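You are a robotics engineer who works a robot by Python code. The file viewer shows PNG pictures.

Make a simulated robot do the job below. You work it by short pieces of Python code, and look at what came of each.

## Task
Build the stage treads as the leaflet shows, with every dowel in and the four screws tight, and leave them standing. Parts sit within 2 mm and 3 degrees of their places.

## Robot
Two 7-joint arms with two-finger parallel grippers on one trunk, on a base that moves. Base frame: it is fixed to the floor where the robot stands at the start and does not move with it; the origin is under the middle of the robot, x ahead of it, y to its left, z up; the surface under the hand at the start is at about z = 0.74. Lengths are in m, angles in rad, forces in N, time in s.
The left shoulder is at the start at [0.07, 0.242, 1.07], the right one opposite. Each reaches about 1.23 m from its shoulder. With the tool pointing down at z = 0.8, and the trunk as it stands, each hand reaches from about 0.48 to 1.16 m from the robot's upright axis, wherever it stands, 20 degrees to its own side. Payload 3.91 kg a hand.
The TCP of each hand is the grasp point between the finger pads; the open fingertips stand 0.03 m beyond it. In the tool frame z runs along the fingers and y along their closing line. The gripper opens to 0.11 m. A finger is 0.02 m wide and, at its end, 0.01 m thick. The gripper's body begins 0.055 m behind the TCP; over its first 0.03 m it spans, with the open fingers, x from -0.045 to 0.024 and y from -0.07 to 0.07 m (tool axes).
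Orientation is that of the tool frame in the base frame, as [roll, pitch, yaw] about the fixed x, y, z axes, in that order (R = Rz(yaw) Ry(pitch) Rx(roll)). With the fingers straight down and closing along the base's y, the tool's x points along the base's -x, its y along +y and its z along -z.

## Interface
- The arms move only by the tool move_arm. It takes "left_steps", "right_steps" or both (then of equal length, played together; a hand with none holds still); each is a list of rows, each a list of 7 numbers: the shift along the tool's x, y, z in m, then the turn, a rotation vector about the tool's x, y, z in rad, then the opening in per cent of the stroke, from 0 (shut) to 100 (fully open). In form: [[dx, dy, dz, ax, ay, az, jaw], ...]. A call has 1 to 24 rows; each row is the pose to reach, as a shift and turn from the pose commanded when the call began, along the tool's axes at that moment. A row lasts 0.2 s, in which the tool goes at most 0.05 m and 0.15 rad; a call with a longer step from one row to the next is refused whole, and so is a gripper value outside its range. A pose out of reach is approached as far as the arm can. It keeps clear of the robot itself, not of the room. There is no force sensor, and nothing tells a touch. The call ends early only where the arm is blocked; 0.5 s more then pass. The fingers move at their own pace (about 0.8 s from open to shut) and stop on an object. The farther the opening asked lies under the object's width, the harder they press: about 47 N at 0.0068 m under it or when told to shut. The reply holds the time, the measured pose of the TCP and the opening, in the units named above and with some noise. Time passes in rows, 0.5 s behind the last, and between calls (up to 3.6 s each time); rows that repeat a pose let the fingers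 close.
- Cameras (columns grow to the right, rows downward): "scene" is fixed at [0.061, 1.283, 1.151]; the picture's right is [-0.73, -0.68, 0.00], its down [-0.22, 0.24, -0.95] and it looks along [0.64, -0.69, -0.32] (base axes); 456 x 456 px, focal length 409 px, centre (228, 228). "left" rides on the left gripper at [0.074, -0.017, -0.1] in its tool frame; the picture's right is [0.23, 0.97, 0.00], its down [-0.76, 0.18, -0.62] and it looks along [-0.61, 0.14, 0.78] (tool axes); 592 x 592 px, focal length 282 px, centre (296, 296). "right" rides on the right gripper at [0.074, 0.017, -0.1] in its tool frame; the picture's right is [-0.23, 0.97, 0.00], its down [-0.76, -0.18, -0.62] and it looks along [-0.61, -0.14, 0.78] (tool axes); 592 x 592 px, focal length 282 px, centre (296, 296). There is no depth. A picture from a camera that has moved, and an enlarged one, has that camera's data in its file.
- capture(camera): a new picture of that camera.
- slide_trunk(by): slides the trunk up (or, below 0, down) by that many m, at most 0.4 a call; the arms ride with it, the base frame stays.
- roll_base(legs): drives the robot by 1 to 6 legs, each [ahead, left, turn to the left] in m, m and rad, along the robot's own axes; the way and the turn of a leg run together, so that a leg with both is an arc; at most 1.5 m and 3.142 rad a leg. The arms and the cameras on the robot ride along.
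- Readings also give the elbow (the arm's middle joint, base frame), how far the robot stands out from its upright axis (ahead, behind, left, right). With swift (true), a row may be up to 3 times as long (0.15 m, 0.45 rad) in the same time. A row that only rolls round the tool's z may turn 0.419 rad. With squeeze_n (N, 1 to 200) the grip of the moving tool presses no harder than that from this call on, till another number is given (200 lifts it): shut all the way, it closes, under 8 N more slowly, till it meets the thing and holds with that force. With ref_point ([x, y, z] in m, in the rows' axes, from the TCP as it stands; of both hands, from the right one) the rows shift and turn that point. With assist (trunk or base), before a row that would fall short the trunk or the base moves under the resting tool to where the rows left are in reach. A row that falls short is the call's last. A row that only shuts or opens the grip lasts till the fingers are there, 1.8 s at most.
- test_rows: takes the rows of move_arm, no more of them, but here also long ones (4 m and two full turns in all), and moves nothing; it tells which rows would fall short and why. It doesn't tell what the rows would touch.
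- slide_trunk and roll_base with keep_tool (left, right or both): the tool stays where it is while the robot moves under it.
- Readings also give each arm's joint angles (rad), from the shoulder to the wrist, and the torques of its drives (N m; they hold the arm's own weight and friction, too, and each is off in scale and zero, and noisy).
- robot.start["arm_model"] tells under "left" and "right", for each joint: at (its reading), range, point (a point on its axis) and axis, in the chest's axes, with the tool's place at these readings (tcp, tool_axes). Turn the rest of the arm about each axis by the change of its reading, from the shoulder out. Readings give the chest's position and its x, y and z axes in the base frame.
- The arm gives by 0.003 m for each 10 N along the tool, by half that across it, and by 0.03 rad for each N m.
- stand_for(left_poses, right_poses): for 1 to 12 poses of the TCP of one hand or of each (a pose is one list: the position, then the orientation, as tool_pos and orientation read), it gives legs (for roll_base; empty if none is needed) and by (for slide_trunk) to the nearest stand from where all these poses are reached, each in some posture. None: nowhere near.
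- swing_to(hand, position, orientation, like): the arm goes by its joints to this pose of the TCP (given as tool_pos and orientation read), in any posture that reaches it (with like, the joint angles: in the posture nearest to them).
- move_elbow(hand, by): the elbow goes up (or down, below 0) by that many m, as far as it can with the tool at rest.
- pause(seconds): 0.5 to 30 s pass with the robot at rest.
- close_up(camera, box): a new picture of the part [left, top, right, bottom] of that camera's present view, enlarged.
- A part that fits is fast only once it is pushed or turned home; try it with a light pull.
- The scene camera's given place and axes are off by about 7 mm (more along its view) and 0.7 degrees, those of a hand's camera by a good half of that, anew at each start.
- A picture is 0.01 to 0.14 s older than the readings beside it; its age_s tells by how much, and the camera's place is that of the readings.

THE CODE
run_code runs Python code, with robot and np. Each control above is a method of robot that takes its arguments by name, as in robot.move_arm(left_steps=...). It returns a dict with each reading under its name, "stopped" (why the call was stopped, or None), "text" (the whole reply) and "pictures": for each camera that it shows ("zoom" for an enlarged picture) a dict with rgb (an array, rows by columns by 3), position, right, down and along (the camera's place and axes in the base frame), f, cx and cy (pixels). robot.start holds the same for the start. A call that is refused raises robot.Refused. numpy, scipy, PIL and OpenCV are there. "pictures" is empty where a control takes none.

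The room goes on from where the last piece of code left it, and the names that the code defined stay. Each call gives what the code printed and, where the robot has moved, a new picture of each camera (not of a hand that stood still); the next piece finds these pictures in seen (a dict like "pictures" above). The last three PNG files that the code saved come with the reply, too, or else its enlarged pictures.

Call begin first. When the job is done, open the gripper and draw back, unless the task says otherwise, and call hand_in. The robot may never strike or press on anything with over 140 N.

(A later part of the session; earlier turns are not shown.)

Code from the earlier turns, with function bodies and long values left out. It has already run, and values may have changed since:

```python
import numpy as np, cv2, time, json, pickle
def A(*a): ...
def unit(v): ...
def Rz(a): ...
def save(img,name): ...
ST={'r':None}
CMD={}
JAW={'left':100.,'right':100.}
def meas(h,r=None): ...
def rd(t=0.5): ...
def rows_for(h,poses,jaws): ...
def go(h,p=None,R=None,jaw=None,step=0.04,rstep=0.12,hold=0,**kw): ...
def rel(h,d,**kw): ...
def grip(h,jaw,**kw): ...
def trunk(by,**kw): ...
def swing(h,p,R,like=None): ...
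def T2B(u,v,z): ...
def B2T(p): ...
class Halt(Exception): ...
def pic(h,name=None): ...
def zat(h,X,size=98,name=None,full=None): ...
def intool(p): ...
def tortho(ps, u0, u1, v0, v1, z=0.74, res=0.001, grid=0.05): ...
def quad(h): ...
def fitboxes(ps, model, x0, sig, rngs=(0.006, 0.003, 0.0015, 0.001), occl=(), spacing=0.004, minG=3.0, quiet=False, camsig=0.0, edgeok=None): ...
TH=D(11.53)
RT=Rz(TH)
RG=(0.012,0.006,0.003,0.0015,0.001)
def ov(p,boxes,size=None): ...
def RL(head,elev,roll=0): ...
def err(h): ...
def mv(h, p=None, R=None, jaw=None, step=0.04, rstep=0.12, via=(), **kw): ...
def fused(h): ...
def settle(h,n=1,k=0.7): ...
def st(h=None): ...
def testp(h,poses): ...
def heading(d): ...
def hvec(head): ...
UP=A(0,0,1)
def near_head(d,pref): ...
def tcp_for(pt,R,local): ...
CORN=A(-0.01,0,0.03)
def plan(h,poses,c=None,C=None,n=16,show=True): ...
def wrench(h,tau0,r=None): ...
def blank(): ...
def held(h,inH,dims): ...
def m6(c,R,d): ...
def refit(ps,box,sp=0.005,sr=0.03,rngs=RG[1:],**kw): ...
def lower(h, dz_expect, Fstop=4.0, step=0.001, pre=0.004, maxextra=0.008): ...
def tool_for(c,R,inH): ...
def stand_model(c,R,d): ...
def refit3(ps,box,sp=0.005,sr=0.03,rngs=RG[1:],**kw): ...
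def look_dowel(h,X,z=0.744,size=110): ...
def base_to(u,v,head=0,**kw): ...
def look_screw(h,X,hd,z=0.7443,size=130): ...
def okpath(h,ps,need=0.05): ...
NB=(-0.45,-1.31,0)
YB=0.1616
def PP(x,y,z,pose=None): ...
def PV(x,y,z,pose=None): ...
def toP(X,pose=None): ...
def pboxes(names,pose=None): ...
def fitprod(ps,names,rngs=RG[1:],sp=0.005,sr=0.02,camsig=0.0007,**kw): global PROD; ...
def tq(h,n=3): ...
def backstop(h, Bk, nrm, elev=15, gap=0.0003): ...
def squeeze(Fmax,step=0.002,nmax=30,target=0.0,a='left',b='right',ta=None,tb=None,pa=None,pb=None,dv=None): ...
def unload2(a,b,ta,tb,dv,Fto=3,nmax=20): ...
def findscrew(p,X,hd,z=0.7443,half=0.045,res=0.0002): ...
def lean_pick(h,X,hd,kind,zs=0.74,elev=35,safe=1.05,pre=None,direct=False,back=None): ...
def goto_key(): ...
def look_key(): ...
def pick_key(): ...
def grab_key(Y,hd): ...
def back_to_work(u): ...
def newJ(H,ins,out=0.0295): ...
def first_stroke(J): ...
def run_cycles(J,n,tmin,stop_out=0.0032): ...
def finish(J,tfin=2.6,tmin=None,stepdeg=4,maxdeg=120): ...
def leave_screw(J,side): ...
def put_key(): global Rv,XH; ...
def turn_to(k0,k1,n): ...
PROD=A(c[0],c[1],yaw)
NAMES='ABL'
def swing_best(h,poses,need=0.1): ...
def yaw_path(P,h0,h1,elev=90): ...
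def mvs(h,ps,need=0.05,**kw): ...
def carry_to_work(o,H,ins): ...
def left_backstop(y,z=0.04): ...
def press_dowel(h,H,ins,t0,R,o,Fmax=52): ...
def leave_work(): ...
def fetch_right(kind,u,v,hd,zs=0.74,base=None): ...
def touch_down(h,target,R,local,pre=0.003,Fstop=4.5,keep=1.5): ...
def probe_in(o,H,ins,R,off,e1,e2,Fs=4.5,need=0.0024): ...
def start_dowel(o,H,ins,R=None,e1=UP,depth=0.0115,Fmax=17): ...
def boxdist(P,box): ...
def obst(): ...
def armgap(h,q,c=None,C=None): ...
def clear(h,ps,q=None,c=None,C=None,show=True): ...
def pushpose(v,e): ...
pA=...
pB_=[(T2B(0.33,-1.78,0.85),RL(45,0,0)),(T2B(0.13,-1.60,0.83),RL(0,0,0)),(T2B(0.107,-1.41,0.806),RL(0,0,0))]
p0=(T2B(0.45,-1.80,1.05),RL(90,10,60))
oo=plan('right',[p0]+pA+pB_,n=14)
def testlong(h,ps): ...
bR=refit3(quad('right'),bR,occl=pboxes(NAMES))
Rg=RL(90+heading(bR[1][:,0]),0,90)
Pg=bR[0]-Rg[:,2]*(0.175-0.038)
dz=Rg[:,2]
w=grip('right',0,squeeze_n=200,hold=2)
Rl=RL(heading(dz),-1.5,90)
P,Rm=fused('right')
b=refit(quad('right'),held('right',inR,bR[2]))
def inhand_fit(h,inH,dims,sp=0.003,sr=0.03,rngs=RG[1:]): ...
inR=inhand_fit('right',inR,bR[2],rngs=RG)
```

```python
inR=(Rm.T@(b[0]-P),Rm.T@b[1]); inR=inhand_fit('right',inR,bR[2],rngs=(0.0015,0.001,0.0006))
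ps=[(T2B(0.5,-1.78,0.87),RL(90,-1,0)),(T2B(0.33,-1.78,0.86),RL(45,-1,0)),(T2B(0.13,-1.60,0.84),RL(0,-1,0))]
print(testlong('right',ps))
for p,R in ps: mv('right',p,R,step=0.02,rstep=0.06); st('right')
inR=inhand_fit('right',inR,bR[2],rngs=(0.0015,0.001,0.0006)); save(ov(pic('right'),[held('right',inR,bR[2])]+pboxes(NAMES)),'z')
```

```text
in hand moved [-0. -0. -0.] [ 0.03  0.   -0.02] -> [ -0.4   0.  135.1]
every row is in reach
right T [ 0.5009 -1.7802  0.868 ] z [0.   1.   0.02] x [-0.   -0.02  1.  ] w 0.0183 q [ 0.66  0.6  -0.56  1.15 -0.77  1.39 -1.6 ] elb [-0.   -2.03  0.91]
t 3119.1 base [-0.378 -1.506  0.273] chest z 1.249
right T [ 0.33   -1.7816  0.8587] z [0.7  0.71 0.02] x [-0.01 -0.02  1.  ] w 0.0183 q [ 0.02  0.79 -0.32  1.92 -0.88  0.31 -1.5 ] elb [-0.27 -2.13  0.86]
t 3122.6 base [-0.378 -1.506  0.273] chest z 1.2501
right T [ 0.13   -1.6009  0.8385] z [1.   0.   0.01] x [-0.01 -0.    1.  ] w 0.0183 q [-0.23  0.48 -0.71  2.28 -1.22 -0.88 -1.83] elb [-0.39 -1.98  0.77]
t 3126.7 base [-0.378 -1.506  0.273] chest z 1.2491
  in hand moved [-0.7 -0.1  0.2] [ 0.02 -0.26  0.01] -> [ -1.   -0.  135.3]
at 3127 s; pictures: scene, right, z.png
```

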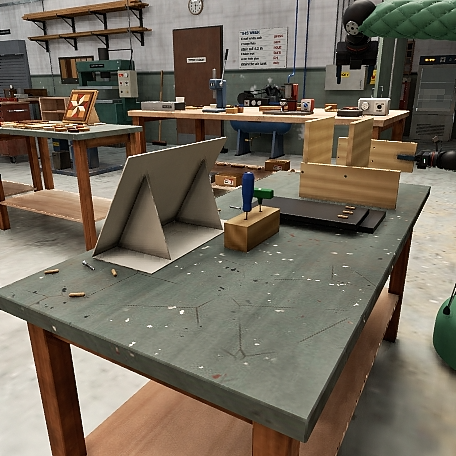

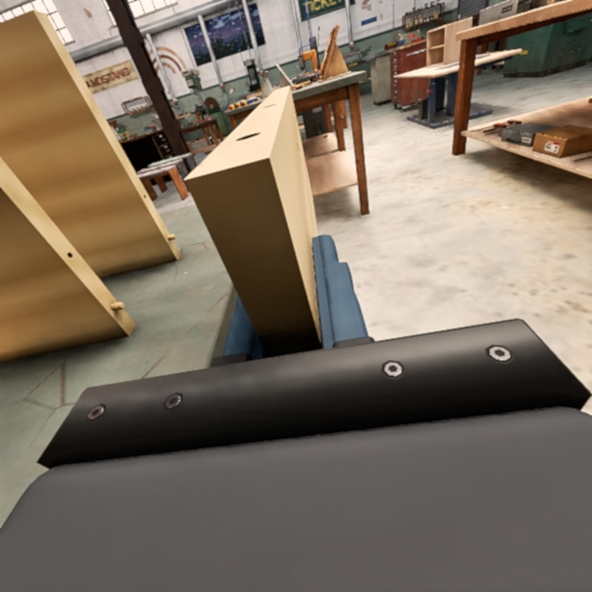

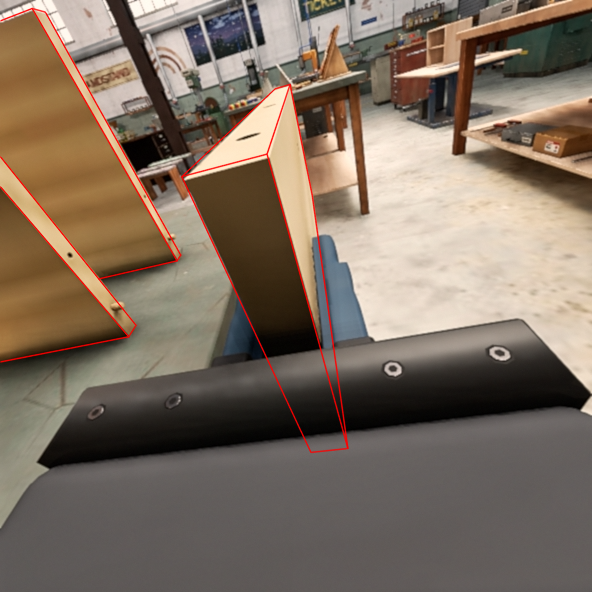

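```python
def pRail(gap,z,dy=0.0): return tool_for(PP(0.170+gap,-0.0044+dy,0.066+z),np.c_[UP,PV(0,1,0),PV(-1,0,0)],inR)
ps=[(T2B(0.28,-1.10,1.17),RL(-90,50)),(T2B(0.33,-1.22,1.13),RL(-90,50))]; clear('left',ps)
mvs('left',ps); fitprod(quad('left')+quad('right'),NAMES,occl=[held('right',inR,bR[2])])
print(testlong('right',[pRail(0.1,0.02),pRail(0.0,0)]))
mv('right',*pRail(0.09,0.02),step=0.02); mv('right',*pRail(0.03,0.008),step=0.01); settle('right')
def fitR(qs,b,sp=0.003,sr=0.01,rngs=RG[1:],stand=False):
    global PROD
    mb=stand_model(*b) if stand else m6(*b); n=3 if stand else 6
    x=fitboxes(qs,lambda x:pboxes('ABL',x[:3])+mb(x[3:]),np.r_[PROD,np.zeros(n)],[0.003,0.003,0.01]+([sp,sp,sr] if stand else [sp]*3+[sr]*3),rngs=rngs,camsig=0.0007,quiet=True)
    PROD=x[:3]; b=mb(x[3:])[0]
    hA=toP(b[0]+b[1]@A(-0.031,0.0044,0.009))-A(0.161,0,0.035); hB=toP(b[0]+b[1]@A(-0.031,0.0044+YB,0.009))-A(0.161,YB,0.035); top=toP(b[0]+b[1]@A(0.066,0.0044,0.009))-A(0.161,0,0.132)
    print('  hA',np.round(hA*1000,2),'hB',np.round(hB*1000,2),'top',np.round(top*1000,2),'prod',np.round(B2T((PROD[0],PROD[1],0))[:2],4),round(np.rad2deg(PROD[2]-TH),2))
    return b,hA,hB
b,hA,hB=fitR(quad('left'),held('right',inR,bR[2])); st()
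save(ov(pic('left'),[b]+pboxes(NAMES)),'z')
```

```text
reach 2 / 2 margin [0.6, 0.61] gap [(0.25, 'A'), (0.19, 'A')]
  prod moved [-0.1  0.5] -0.19 at [ 0.2508 -1.229 ] -89.46
every row is in reach
  hA [30.79 -0.64  6.45] hB [31.23 -0.65  5.42] top [31.   -0.03  6.45] prod [ 0.2501 -1.229 ] -89.46
left T [ 0.3303 -1.2201  1.1296] z [-0.   -0.64 -0.77] x [ 0.01 -0.77  0.64] w 0.0766 q [ 1.46  1.15 -1.37  1.93 -1.07  1.2  -0.87] elb [-0.06 -0.78  1.23]
right T [ 0.1124 -1.4311  0.8158] z [ 1.    0.01 -0.01] x [ 0.01 -0.    1.  ] w 0.0183 q [-0.18  0.2  -0.9   2.11 -1.38 -0.94 -1.91] elb [-0.38 -1.83  0.72]
t 3136.0 base [-0.378 -1.506  0.273] chest z 1.2495
at 3136 s; pictures: scene, right, left, z.png
```

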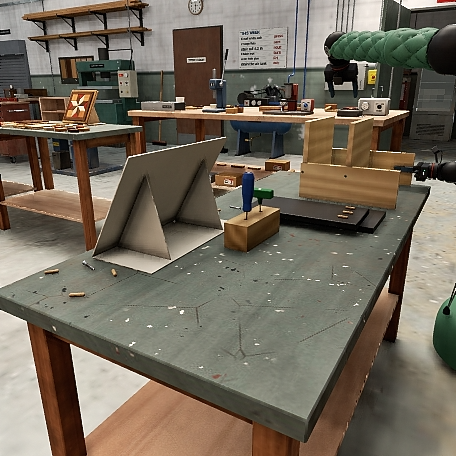

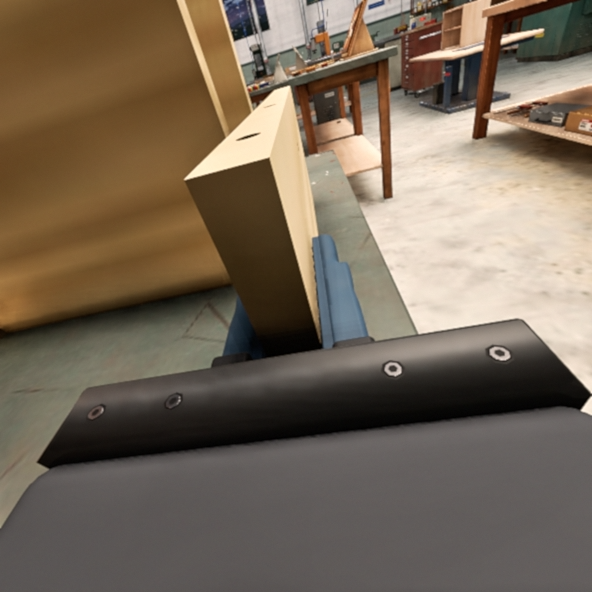

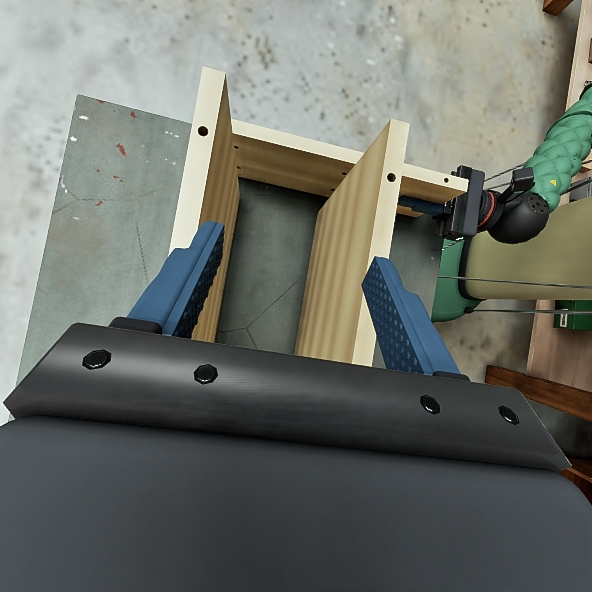

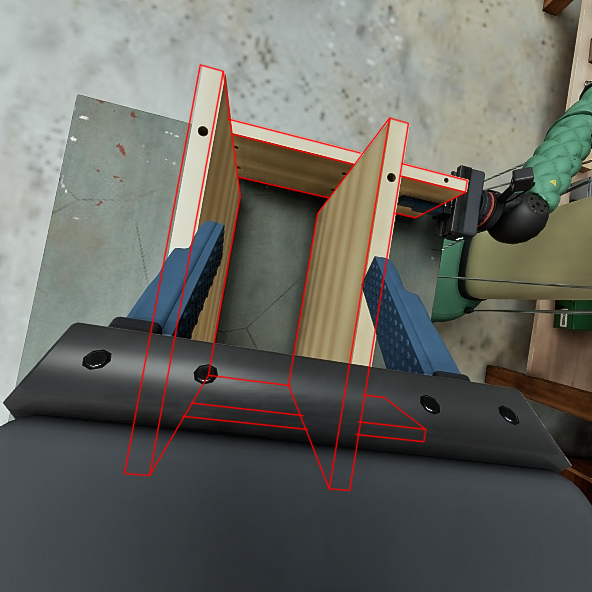

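```python
rel('right',PV(-0.0165,0.0006,0),step=0.004,verbose=False)
tR=lower('right',0.0055,Fstop=4.5,pre=0.004,maxextra=0.005); print(np.round(wrench('right',tR),1))
b=(b[0]+PV(-0.0165,0.0006,-0.0058),b[1],b[2]); b,hA,hB=fitR(quad('left'),b,rngs=RG[1:])
ims=[]
for y in (0,YB):
    z=zat('left',PP(0.168,y,0.06),98); ims.append(ov(z,[b]+pboxes(NAMES)))
save(np.hstack(ims),'z')
```

```text
lower [-0.8, -1.0, 0.4, 1.1, -1.0, -2.5, -7.8]
[ 1.2  1.3 -7.8]
  hA [14.97  1.23 -1.11] hB [15.52  1.23 -1.81] top [15.02  1.65 -1.11] prod [ 0.2509 -1.2293] -89.41
at 3142 s; pictures: scene, right, z.png
```

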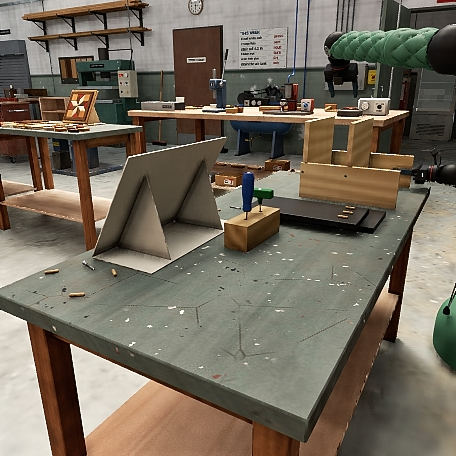

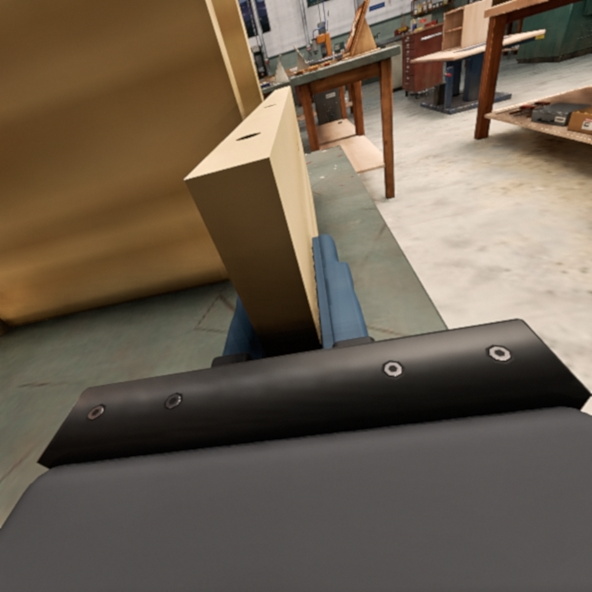

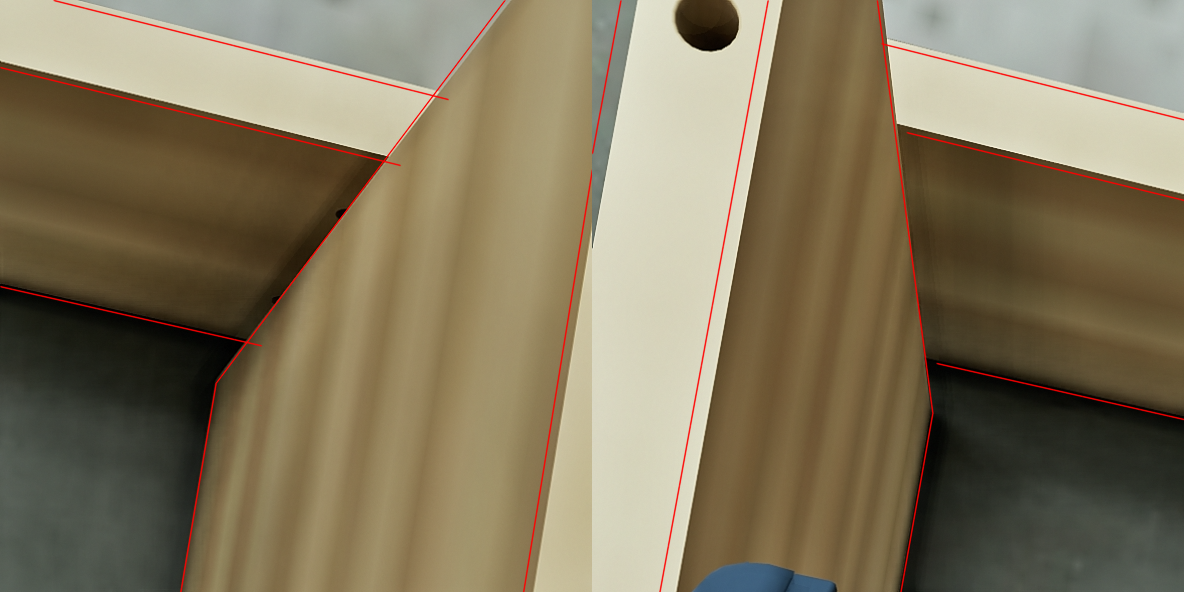

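```python
ps=[(T2B(0.47,-1.25,1.13),RL(-90,62))]; clear('left',ps); mvs('left',ps,jaw=100)
def relR(b,X,size=110,names='B'):
    z=zat('left',X,size)
    m=lambda x:[(c+PV(x[0],x[1],0),R,d) for c,R,d in pboxes(names)]+[(b[0]+PV(x[0]+x[2],x[1]+x[3],0),b[1],b[2])]
    x=fitboxes([z],m,np.zeros(4),[0.003]*4,rngs=(0.003,0.002,0.001,0.0006),quiet=True,spacing=0.002,minG=2.0,edgeok=lambda Q,p:Q[:,2]<0.74+0.16)
    b=(b[0]+PV(x[2],x[3],0),b[1],b[2]); hB=toP(b[0]+b[1]@A(-0.031,0.0044+YB,0.009))-A(0.161,YB,0.035); print('  relR hB',np.round(hB[:2]*1000,2),'cam',np.round(x[:2]*1000,1))
    return b,hB,ov(z,[(c+PV(x[0],x[1],0),R,d) for c,R,d in pboxes(names)]+[(b[0]+PV(x[0],x[1],0),b[1],b[2])])
RRt=np.c_[UP,PV(0,1,0),PV(-1,0,0)]; bRs=(PP(0.185,-0.0044+0.0008,0.066),RRt,bR[2])
bRs,hB,im=relR(bRs,PP(0.168,YB,0.07)); save(im,'z')
```

```text
reach 1 / 1 margin [0.64] gap [(0.2, 'A')]
  relR hB [16.39 -0.88] cam [-0.7 -0.7]
at 3144 s; pictures: scene, right, left, z.png
```

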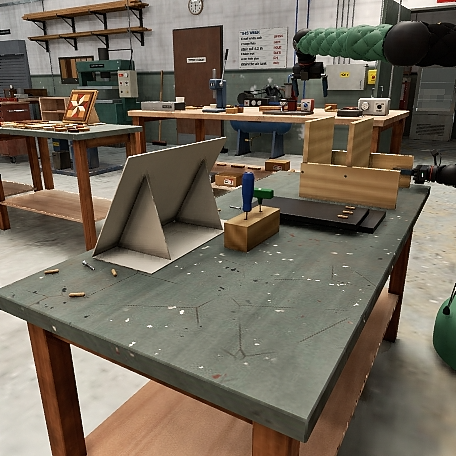

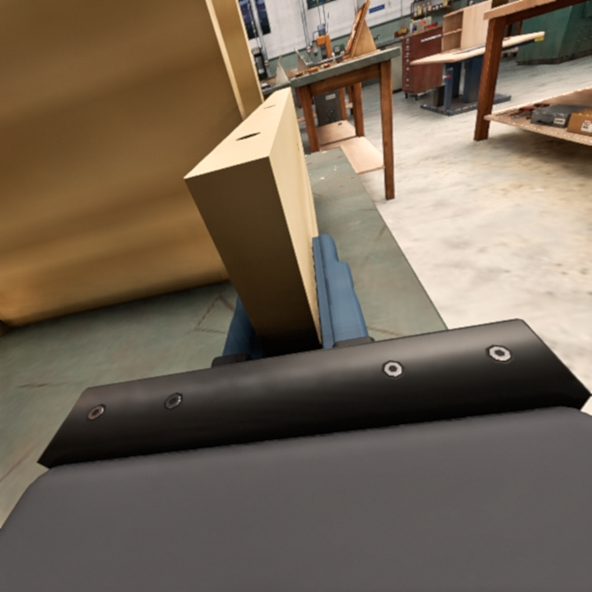

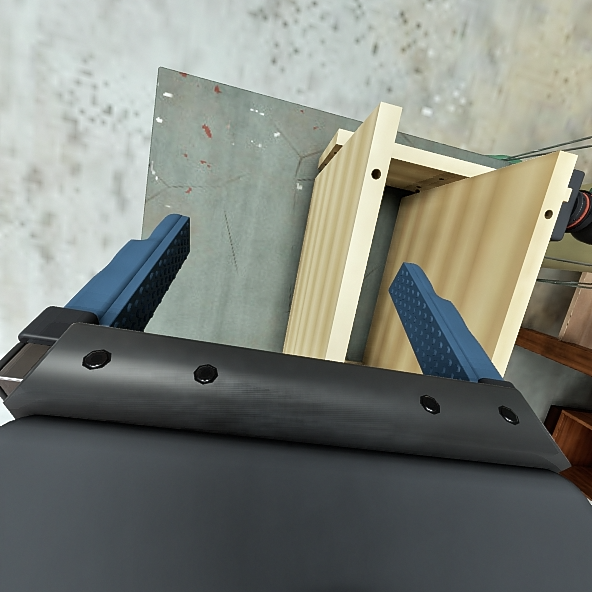

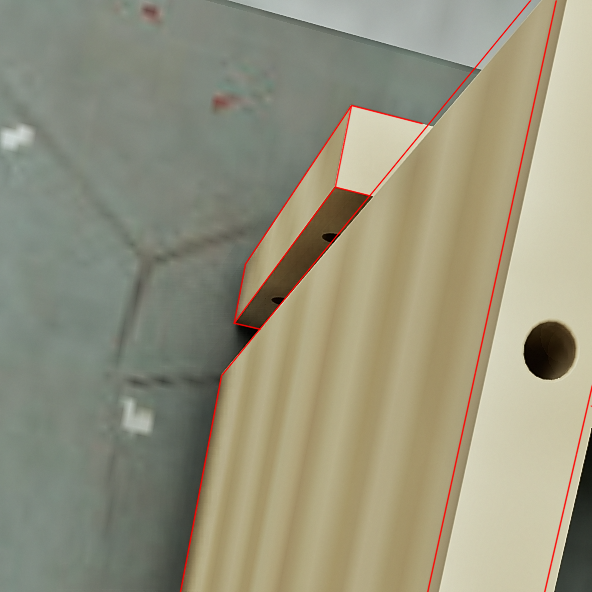

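```python
rel('right',UP*0.0008,verbose=False); dv=PV(-1,0,0)
for i in range(8):
    dy=float(np.clip(-(hB[1]+0.0002)*0.6,-0.001,0.001)); stp=0.002 if hB[0]>0.0135 else 0.0012
    rel('right',dv*stp+PV(0,dy,0),verbose=False); F=wrench('right',tR)
    bRs=(bRs[0]+dv*stp*0.7,bRs[1],bRs[2]); bRs,hB,im=relR(bRs,PP(0.168,YB,0.07)); print(np.round(F,1),np.round(np.rad2deg(RT.T@err('right')[1]),2))
    if F[1]>7 or hB[0]<0.0085: break
save(im,'z')
```

```text
relR hB [15.42 -0.99] cam [-0.8 -0.5]
[ 4.5  2.3 -5.5] [ 0.21 -0.32 -0.37]
  relR hB [13.45 -0.35] cam [-0.8 -0.7]
[ 0.2  1.2 -7.5] [ 0.27 -0.34 -0.32]
  relR hB [11.5  -0.02] cam [-0.7 -0.7]
[ 0.3 -0.7 -0.9] [ 0.24 -0.38 -0.32]
  relR hB [11.01 -0.54] cam [ 0.4 -0. ]
[2.3 0.2 0.9] [ 0.22 -0.3  -0.37]
  relR hB [9.55 0.11] cam [0.4 0.2]
[ 0.9  0.6 -2.4] [ 0.35 -0.18 -0.14]
  relR hB [8.52 0.14] cam [ 0.5 -0.1]
[-1.1  1.3  2.3] [ 0.16 -0.31 -0.37]
  relR hB [8.49 0.06] cam [ 0.5 -0.1]
[-3.7  3.6  2.8] [-0.05 -0.32 -0.38]
at 3148 s; pictures: scene, right, z.png
```

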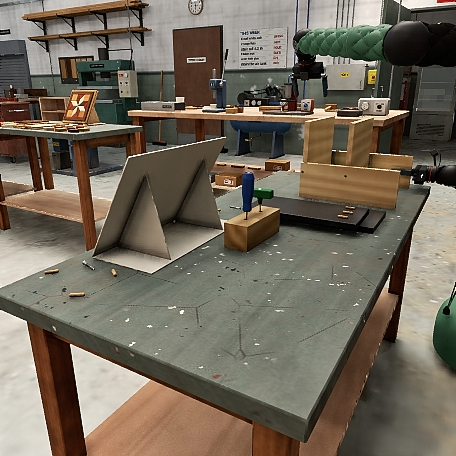

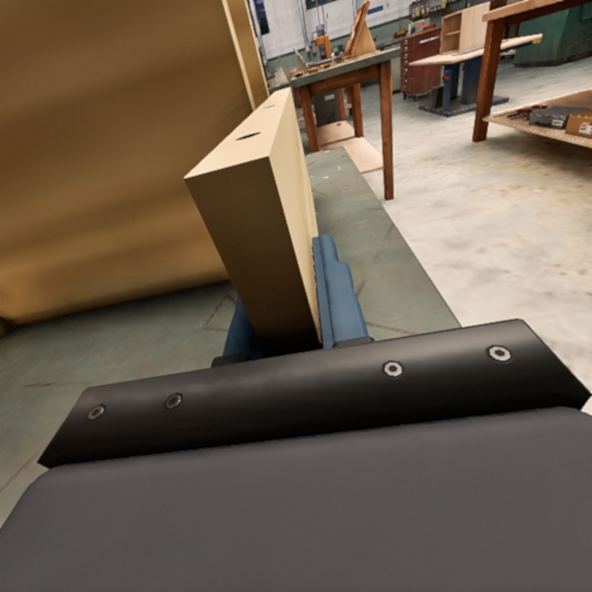

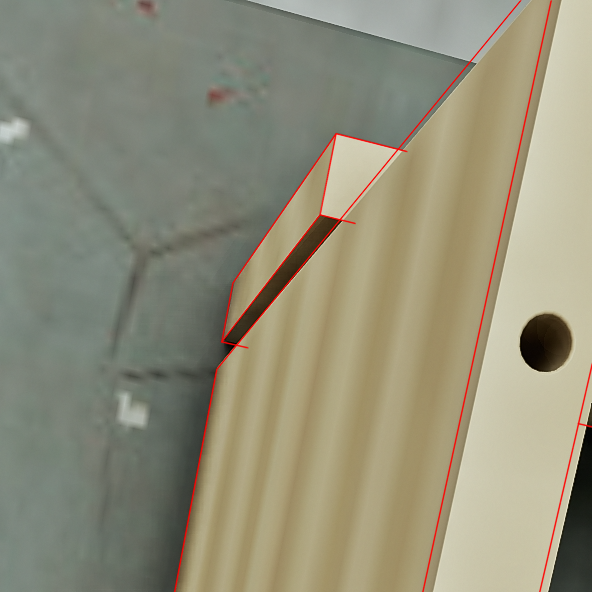

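```python
for i in range(4):
    go('right',CMD['right'][0]+dv*0.0012-UP*0.0002,Rz(0.003)@CMD['right'][1],verbose=False); F=wrench('right',tR)
    bRs,hB,im=relR(bRs,PP(0.168,YB,0.07)); print(np.round(F,1),np.round(np.rad2deg(RT.T@err('right')[1]),2))
    if F[1]>7: break
b,hA,hB_=fitR(quad('left'),bRs,rngs=RG[2:])
go('right',CMD['right'][0]-dv*0.001,verbose=False)
grip('right',22,hold=2); grip('right',40,hold=2); rel('right',PV(0,-0.09,0.0),step=0.015)
bRs,hB,im=relR(bRs,PP(0.168,YB,0.07)); b,hA,hB_=fitR(quad('left')+quad('right'),bRs,rngs=RG[2:]); save(im,'z'); st()
```

```text
relR hB [ 8.53 -0.01] cam [0.4 0.1]
[0.4 5.3 0.3] [ 0.01 -0.31 -0.96]
  relR hB [8.44 0.02] cam [ 0.5 -0.1]
[-0.8  7.1  0.6] [-0.22 -0.33 -1.36]
  hA [ 6.32 -0.38 -2.03] hB [ 9.02 -0.4  -2.37] top [ 5.82 -0.17 -2.03] prod [ 0.2507 -1.2303] -89.34
  relR hB [ 7.91 -0.13] cam [-0.4 -0.3]
  hA [ 5.65  0.07 -0.41] hB [ 7.11  0.07 -0.32] top [ 5.96  0.02 -0.41] prod [ 0.2506 -1.2301] -89.39
left T [ 0.4711 -1.2509  1.1316] z [-0.01 -0.47 -0.88] x [-0.   -0.88  0.47] w 0.1099 q [ 1.57  0.88 -1.47  1.59 -1.2   1.36 -0.89] elb [ 0.06 -0.87  1.25]
right T [ 0.0243 -1.4058  0.8072] z [ 1.    0.01 -0.01] x [ 0.01 -0.    1.  ] w 0.044 q [-0.28  0.2  -1.01  2.13 -1.55 -1.   -1.85] elb [-0.44 -1.83  0.73]
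t 3154.0 base [-0.378 -1.506  0.273] chest z 1.2502
at 3154 s; pictures: scene, right, z.png
```

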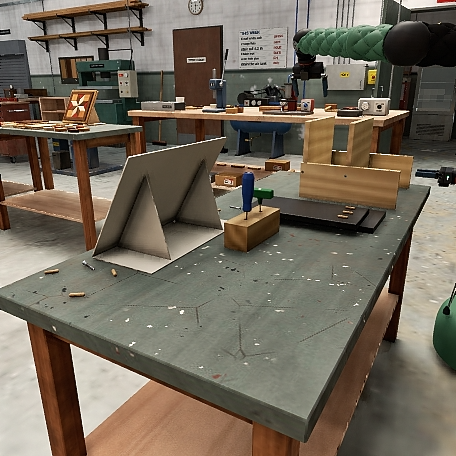

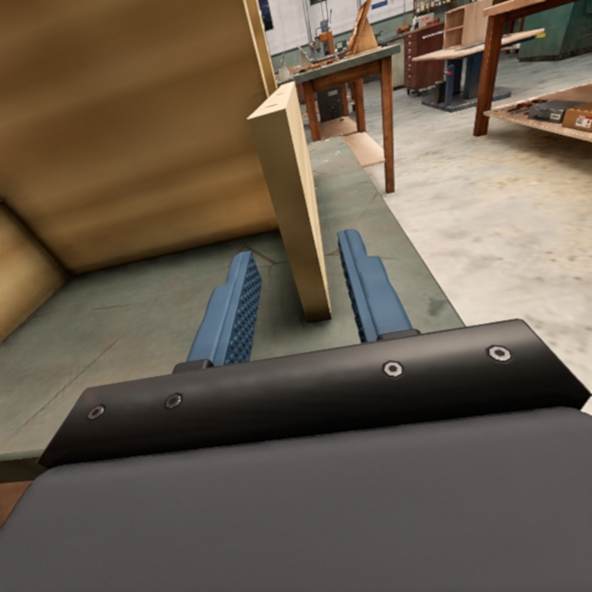

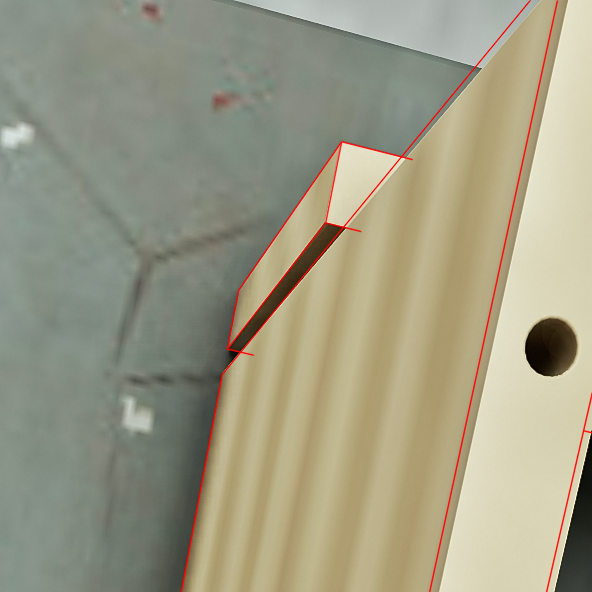

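```python
mv('right',T2B(0.02,-1.58,0.86),RL(0,0))
ps=[(T2B(0.15,-1.75,0.88),RL(25,0)),(T2B(0.33,-1.80,0.88),RL(50,0)),(T2B(0.38,-1.80,0.90),RL(90,10))]; print(testlong('right',ps))
for p,R in ps: mv('right',p,R,jaw=0)
mvs('left',[(T2B(0.32,-1.12,1.18),RL(-85,40))],jaw=0)
base_to(*NB); trunk(1.31-ST['r']['chest position'][2]); st()
NAMES='ABL'; left_backstop(0.083)
b,hA,hB_=fitR(quad('left')+quad('right'),b,rngs=RG[1:])
mvs('right',[(PP(0.179+0.10,0.083,0.10),RL(heading(PV(-1,0,0)),15))])
backstop('right',PP(0.179+(hA[0]+hB_[0])/2,0.083,0.04),PV(1,0,0),elev=15,gap=0.001); blank()
```

```text
every row is in reach
base [-0.448 -1.315  0.044]
left T [ 0.2494 -0.9263  1.2384] z [ 0.06 -0.76 -0.65] x [ 0.05 -0.64  0.76] w 0.0 q [ 1.42  1.32 -1.28  1.88 -0.85  1.21 -1.02] elb [-0.21 -0.55  1.29]
right T [ 0.307  -1.6046  0.9593] z [ 0.    0.99 -0.17] x [0.   0.17 0.99] w 0.0 q [ 0.41  0.74 -0.37  1.58 -0.97  1.32 -1.37] elb [-0.19 -1.91  0.95]
t 3172.7 base [-0.448 -1.315  0.044] chest z 1.3101
  prod moved [-0.3  1.5] 0.04 at [ 0.2503 -1.2286] -89.35
  backstop gap 0.3
  hA [ 6.37  1.59 -0.07] hB [8.06 1.58 0.4 ] top [ 6.81  1.3  -0.07] prod [ 0.2497 -1.2287] -89.45
  backstop gap 0.6
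at 3187 s; pictures: scene, right, left
```

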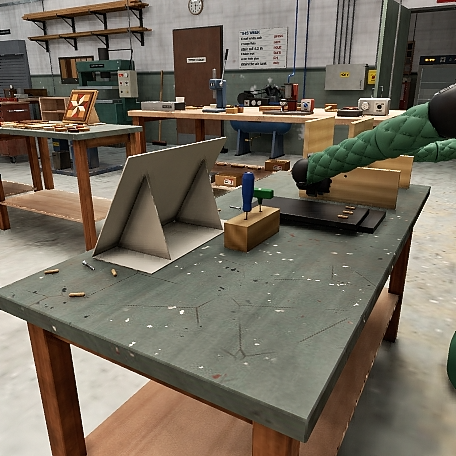

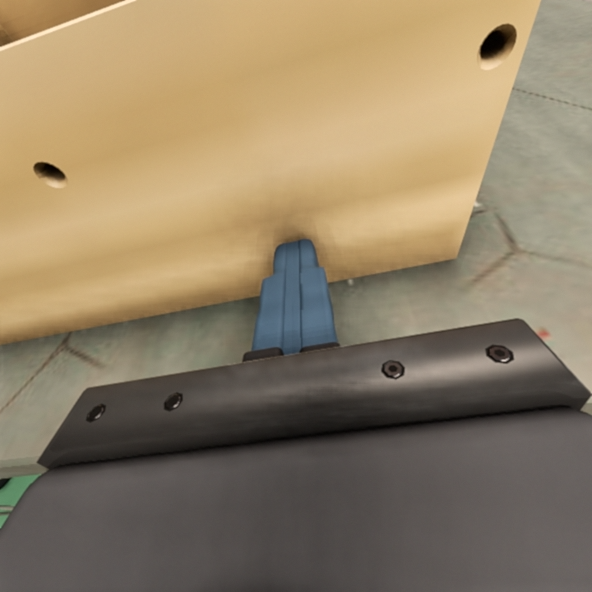

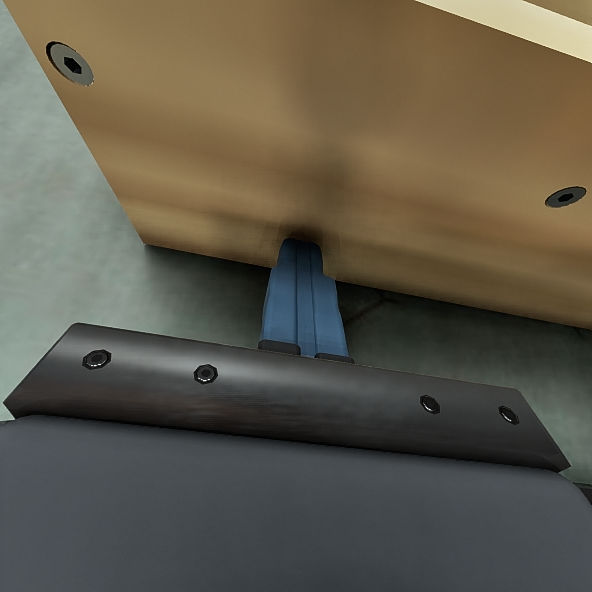

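```python
ins=PV(-1,0,0); ta=tq('right',2); tb=tq('left',2); pa=meas('right')[0]; pb=meas('left')[0]
squeeze(62,step=0.0015,nmax=40,target=0.0,a='right',b='left',ta=ta,tb=tb,pa=pa,pb=pb,dv=ins)
unload2('right','left',ta,tb,ins); rel('right',-ins*0.04+UP*0.01,step=0.012,verbose=False); rel('left',ins*0.03+UP*0.01,step=0.012,verbose=False)
mv('right',PP(0.179+0.07,0.083,0.20),RL(90,40),jaw=60); mv('left',PP(-0.179-0.08,0.083,0.22),RL(-90,30),jaw=60)
RRt=np.c_[UP,PV(0,1,0),PV(-1,0,0)]; b,hA,hB_=fitR(quad('left')+quad('right'),(PP(0.1705,-0.0044,0.066),RRt,bR[2]),rngs=RG[1:])
save(np.hstack([zat('right',PP(0.161,y,0.132),80)['rgb'] for y in(0,YB)]),'z')
```

```text
0.3(0):4/-1[2] 0.8(-0):4/1[2] 1.0(-0):7/-0[2] 0.7(0):9/0[2] 0.7(0):12/1[1] 0.7(0):13/0[2] 1.2(2):15/2[1] 1.5(2):16/4[4] 3.8(1):18/10[2] 3.9(1):21/13[5] 4.3(1):21/13[2] 6.3(1):24/14[3] 6.9(1):26/17[3] 6.1(1):27/17[3] 6.3(1):32/19[5] 5.9(3):32/23[3] 5.9(3):31/26[2] 6.2(3):36/31[2] 6.6(3):39/32[3] 8.8(3):45/37[7] 8.8(3):44/41[6] 8.8(3):48/44[7] 8.8(3):51/47[5] 8.8(3):57/51[7] 8.9(3):58/54[3] 9.6(2):61/57[7] 9.6(2):63/58[6]
  unloaded 2.6 2.6
  hA [-1.24 -0.9   0.27] hB [-0.37 -0.91  1.58] top [-0.97 -1.69  0.27] prod [ 0.2506 -1.2267] -89.14
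at 3211 s; pictures: scene, right, left, z.png
```

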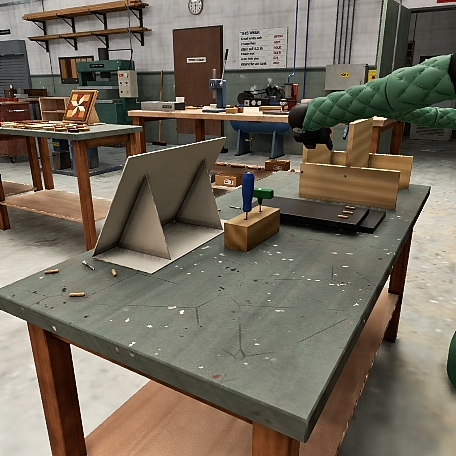

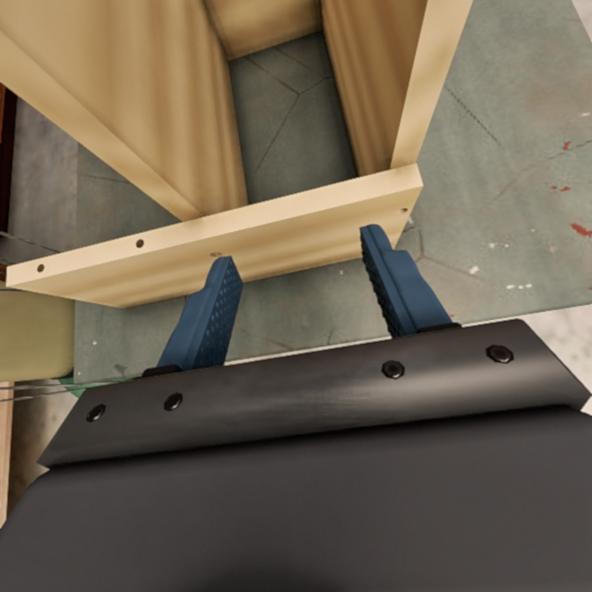

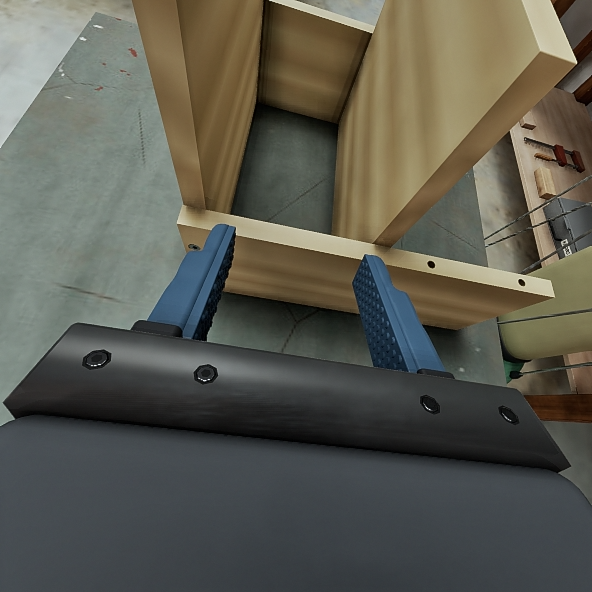

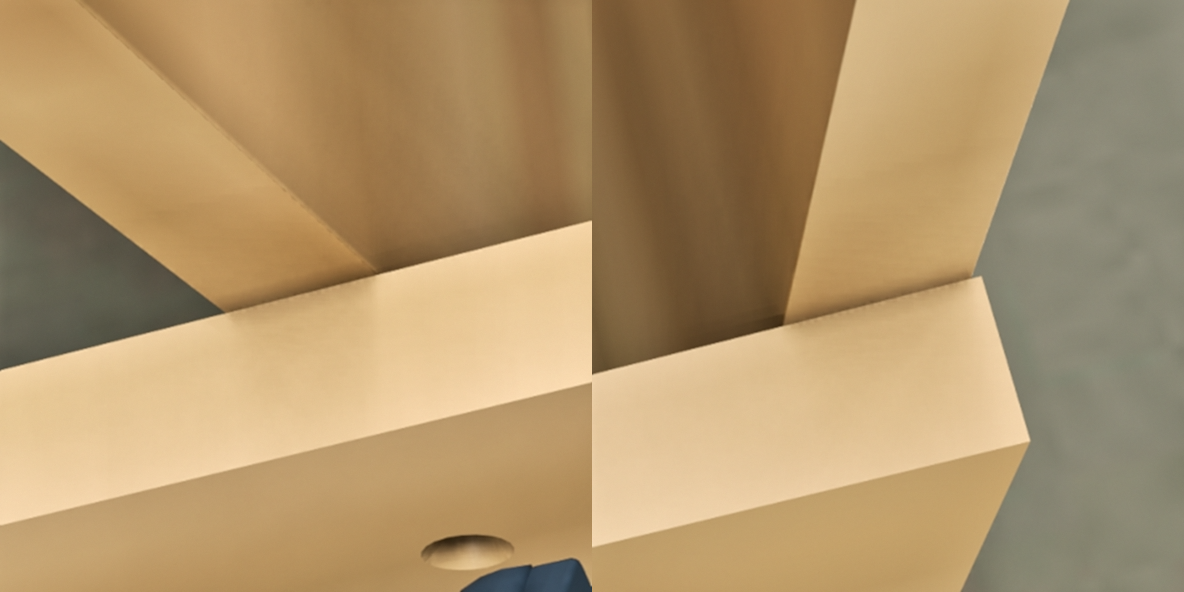

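```python
NAMES='ABLR'
mv('left',CMD['left'][0]+UP*0.1+hvec(90)*0.04); mv('left',T2B(0.14,-0.85,1.25),RL(-70,40))
mv('right',CMD['right'][0]+hvec(-90)*0.08+UP*0.1); mvs('right',[(T2B(0.2,-1.66,1.25),RL(88,40))]); st()
base_to(-0.40,-0.50,0)
ps=[(T2B(0.36,0.0,1.2),RL(-45,60)),(T2B(0.50,-0.06,1.08),RL(-45,75))]; clear('left',ps); mvs('left',ps,jaw=100)
qs=quad('left'); save(tortho(qs,0.40,0.72,-0.36,0.02,z=0.744,res=0.0005),'z'); st()
```

```text
left T [ 0.1396 -0.8513  1.2487] z [ 0.26 -0.72 -0.64] x [ 0.22 -0.6   0.77] w 0.0654 q [ 1.3   1.64 -1.18  2.1  -0.85  1.05 -0.9 ] elb [-0.38 -0.52  1.33]
right T [ 0.202  -1.6595  1.2505] z [ 0.03  0.77 -0.64] x [0.02 0.64 0.77] w 0.0661 q [ 0.73  1.14 -0.39  2.   -1.07  1.44 -0.79] elb [-0.19 -2.04  1.15]
t 3218.3 base [-0.448 -1.315  0.044] chest z 1.3098
base [-0.398 -0.503 -0.472]
  reach 2 / 2 margin [0.71, 0.65] gap [(0.44, 'leaf'), (0.27, 'leaf')]
left T [ 0.4988 -0.06    1.0805] z [ 0.18 -0.18 -0.97] x [ 0.68 -0.68  0.26] w 0.11 q [ 1.36  1.   -1.34  1.5  -1.61  1.36 -0.31] elb [-0.01  0.18  1.25]
right T [ 0.2487 -0.8572  1.2507] z [ 0.03  0.77 -0.64] x [0.03 0.64 0.77] w 0.0661 q [ 0.73  1.15 -0.39  2.   -1.06  1.44 -0.79] elb [-0.16 -1.23  1.16]
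t 3227.9 base [-0.398 -0.503 -0.472] chest z 1.3086
at 3228 s; pictures: scene, right, left, z.png
```

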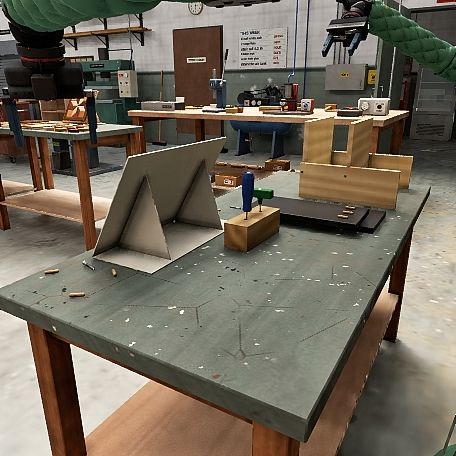

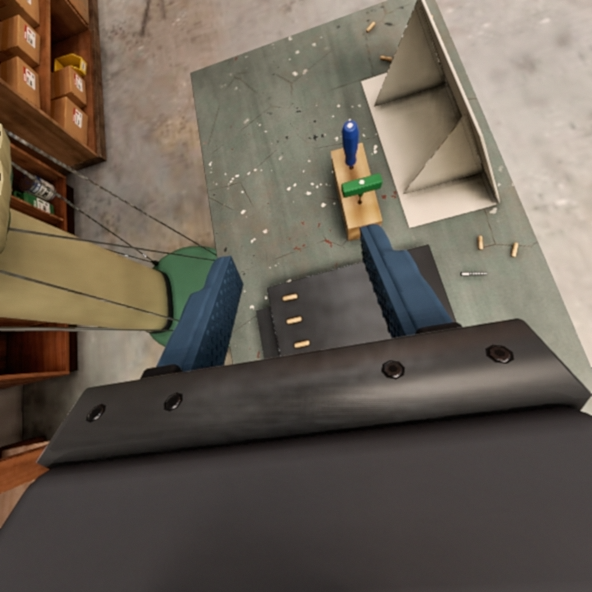

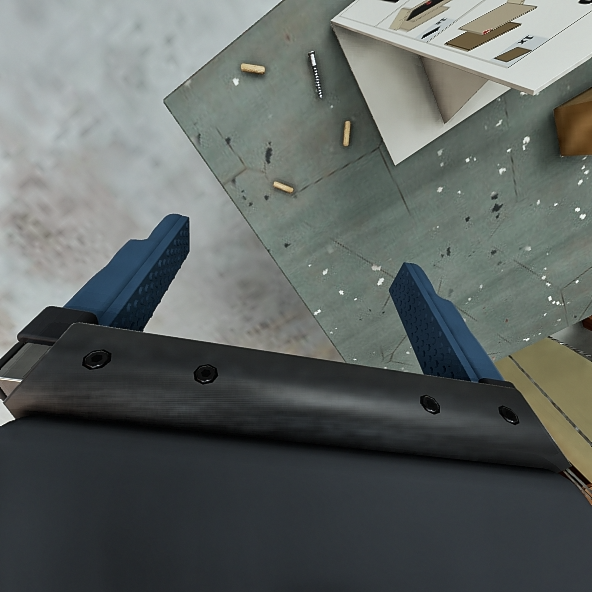

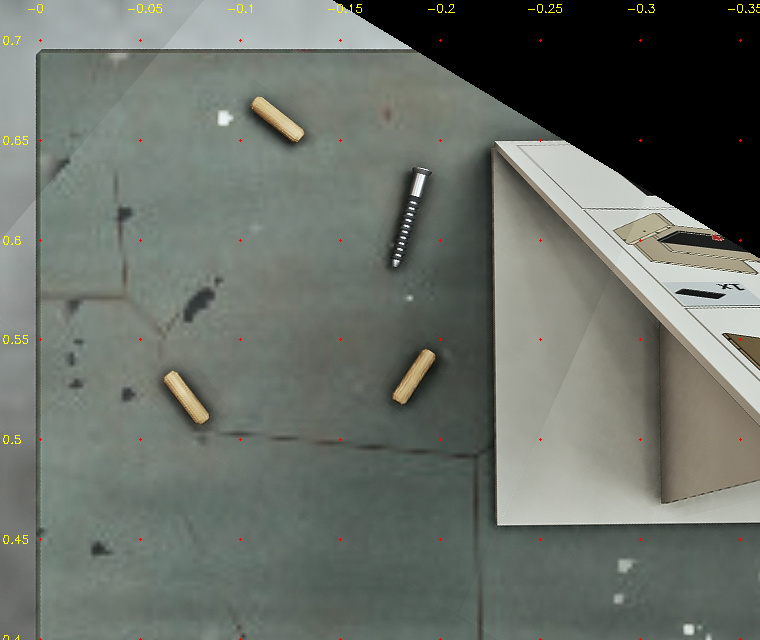

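```python
_d=unit(A(0.49-0.648,0,0.27)); LEAFB=(T2B(0.569,-0.44,0.875),RT@np.c_[_d,A(0,1,0),np.cross(_d,A(0,1,0))],A(0.315,0.424,0.012))
def handpts():
    g=lambda xs,ys,zs: np.array([(x,y,z) for x in xs for y in ys for z in zs])
    body=g(np.linspace(-0.045,0.024,5),np.linspace(-0.07,0.07,9),(-0.055,-0.07,-0.085))
    wr=np.array([(0.052*np.cos(t),0.052*np.sin(t),z) for t in np.linspace(0,2*np.pi,16,endpoint=False) for z in(-0.1,-0.14,-0.18,-0.22,-0.26,-0.3)])
    return body,wr,g((0.055,0.075,0.1),(-0.025,0,0.025),(-0.085,-0.11,-0.135))
HP=handpts()
def handgap(h,p,R,boxes):
    out=[]
    for k,Q in enumerate(HP):
        Q=Q+(A(0,-0.017 if h=='left' else 0.017,0) if k==2 else 0); W=p+Q@R.T; out.append(round(float(min(boxdist(W,b).min() for b in boxes)),3))
    return out
for nm,u,v,hd,e in [('Da',0.532,-0.187,-33,40),('S4',0.611,-0.1835,-15,40),('S4',0.611,-0.1835,-15,35)]:
    R=RL(hd,e); p=tcp_for(T2B(u,v,0.74),R,CORN); print(nm,e,handgap('left',p,R,[LEAFB]),handgap('left',p+UP*0.035-hvec(hd)*0.048,R,[LEAFB]))
    ps=[(p+UP*0.12-hvec(hd)*0.15,R),(p,R),(p+UP*0.05-hvec(hd)*0.25,R)]; print(okpath('left',ps)); plan('left',ps,n=8)
blank()
```

```text
Da 40 [0.105, 0.102, 0.053] [0.133, 0.132, 0.085]
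True
  m 0.69 [ 0.28  0.94 -0.42  1.79 -2.02  0.76 -0.2 ] -> [ 0.15  1.17 -0.57  1.82 -1.9   0.44 -0.22] low 0.95
  m 0.42 [ 0.18  0.42  0.12  1.79  0.89 -1.25  2.59] -> [-0.02  0.43  0.24  1.82  0.99 -1.18  2.44] low 9.00
  m 0.12 [ 1.18  1.21 -1.67  1.79  1.1  -0.28 -2.88] -> [ 1.15  1.31 -1.83  1.82  0.8  -0.11 -2.65] low 9.00
S4 40 [0.033, 0.042, 0.046] [0.058, 0.067, 0.054]
True
  m 0.55 [ 0.86  1.05 -1.23  1.77  0.58 -0.63 -2.34] -> [ 0.72  1.16 -1.26  1.87  0.31 -0.54 -2.1 ] low 1.08
  m 0.31 [ 0.29  0.08  0.24  1.77  0.41 -1.28  2.69] -> [ 0.08  0.09  0.29  1.87  0.49 -1.2   2.63] low 0.85
  m 0.28 [ 0.41  0.82 -0.53  1.77 -2.5   0.85  0.35] -> [ 0.16  0.9  -0.46  1.87 -2.59  0.72  0.41] low 0.96
S4 35 [0.041, 0.053, 0.047] [0.066, 0.077, 0.057]
True
  m 0.64 [ 0.8   1.05 -1.18  1.78  0.44 -0.57 -2.24] -> [ 0.61  1.15 -1.16  1.87  0.14 -0.5  -1.99] low 1.06
  m 0.34 [ 0.26  0.08  0.25  1.78  0.46 -1.19  2.66] -> [ 0.05  0.09  0.3   1.87  0.56 -1.1   2.6 ] low 0.84
  m 0.29 [ 0.28  0.67 -0.31  1.78 -2.54  0.85  0.17] -> [ 0.02  0.69 -0.2   1.87 -2.57  0.74  0.14] low 0.91
at 3228 s; pictures: none, as the robot has not moved
```

```python
def pick_mid(h,X,hd,kind,flip=0,elev=35,zs=0.74,back=0.0):
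    r=0.004 if kind=='dowel' else 0.0043; X=A(X[0],X[1],zs+r); th=hd+flip; R=RL(th,elev)
    mvs(h,[(tcp_for(X+UP*0.10-hvec(th)*0.13,R,CORN),R),(tcp_for(X+UP*0.035-hvec(th)*0.048,R,CORN),R)],jaw=26)
    Y,dv,im=look_dowel(h,X,zs+r) if kind=='dowel' else look_screw(h,X,hd,zs+r,size=150)
    hd=near_head(dv,hd); th=hd+flip; R=RL(th,elev); G=A(Y[0],Y[1],zs)-hvec(th)*back
    mv(h,tcp_for(G+UP*0.014,R,CORN),R,jaw=22); settle(h); go(h,tcp_for(G+UP*0.006,R,CORN),R); dz=touch_down(h,G,R,CORN,pre=0.002)
    grip(h,0,squeeze_n=12,hold=3); w=grip(h,0,squeeze_n=200,hold=1); print('  %s at'%kind,np.round(B2T(Y),4),round(hd,1),'touch',round(dz*1000,1),'w',w)
    if w<0.004: raise Halt('missed')
    rel(h,UP*0.025,step=0.012,verbose=False); rel(h,UP*0.04-hvec(th)*0.12,step=0.02,verbose=False); return im
def lay_lean(h,dest,th,kind,flip=0,elev=35,zs=0.74):
    R=RL(th,elev); G=A(dest[0],dest[1],zs); r=0.004 if kind=='dowel' else 0.0043
    mvs(h,[(tcp_for(G+UP*0.07,R,CORN),R),(tcp_for(G+UP*0.014,R,CORN),R)]); settle(h); dz=touch_down(h,G,R,CORN,pre=0.004,Fstop=3.5,keep=0)
    grip(h,12,hold=3); grip(h,26,hold=1); go(h,CMD[h][0]+UP*0.014-hvec(th)*0.018,step=0.008,verbose=False); mv(h,tcp_for(G+UP*0.04-hvec(th)*0.048,R,CORN),R)
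    Y,dv,im=look_dowel(h,G,zs+r) if kind=='dowel' else look_screw(h,G+UP*r,th-flip,zs+r,size=150)
    print('  laid at',np.round(B2T(Y),4),round(heading(dv),1)); mv(h,CMD[h][0]+UP*0.1); return Y,heading(dv),im
mvs('left',[(T2B(0.36,-0.06,1.0),RL(-35,45))],jaw=26)
im1=pick_mid('left',T2B(0.532,-0.187,0.744),-33,'dowel')
Ya,ha_,im2=lay_lean('left',T2B(0.33,-0.12,0.74),-40,'dowel'); save(np.hstack([im1,im2]),'z'); st('left')
```

```text
touch [0.2, 2.1, -2.7, -5.3] -3.5
  dowel at [ 0.5315 -0.1879  0.744 ] -34.0 touch -1.2 w 0.0065
  touch [1.0, -0.3, 0.6, 0.2, -3.6] -1.6
  laid at [ 0.3312 -0.1234  0.744 ] 140.0
left T [ 0.2791 -0.0782  0.9052] z [ 0.63 -0.53 -0.57] x [ 0.44 -0.37  0.82] w 0.0286 q [ 1.07  1.41 -1.62  2.   -1.78  0.15 -0.13] elb [-0.21  0.27  1.25]
t 3258.5 base [-0.398 -0.503 -0.472] chest z 1.3093
at 3259 s; pictures: scene, left, z.png
```

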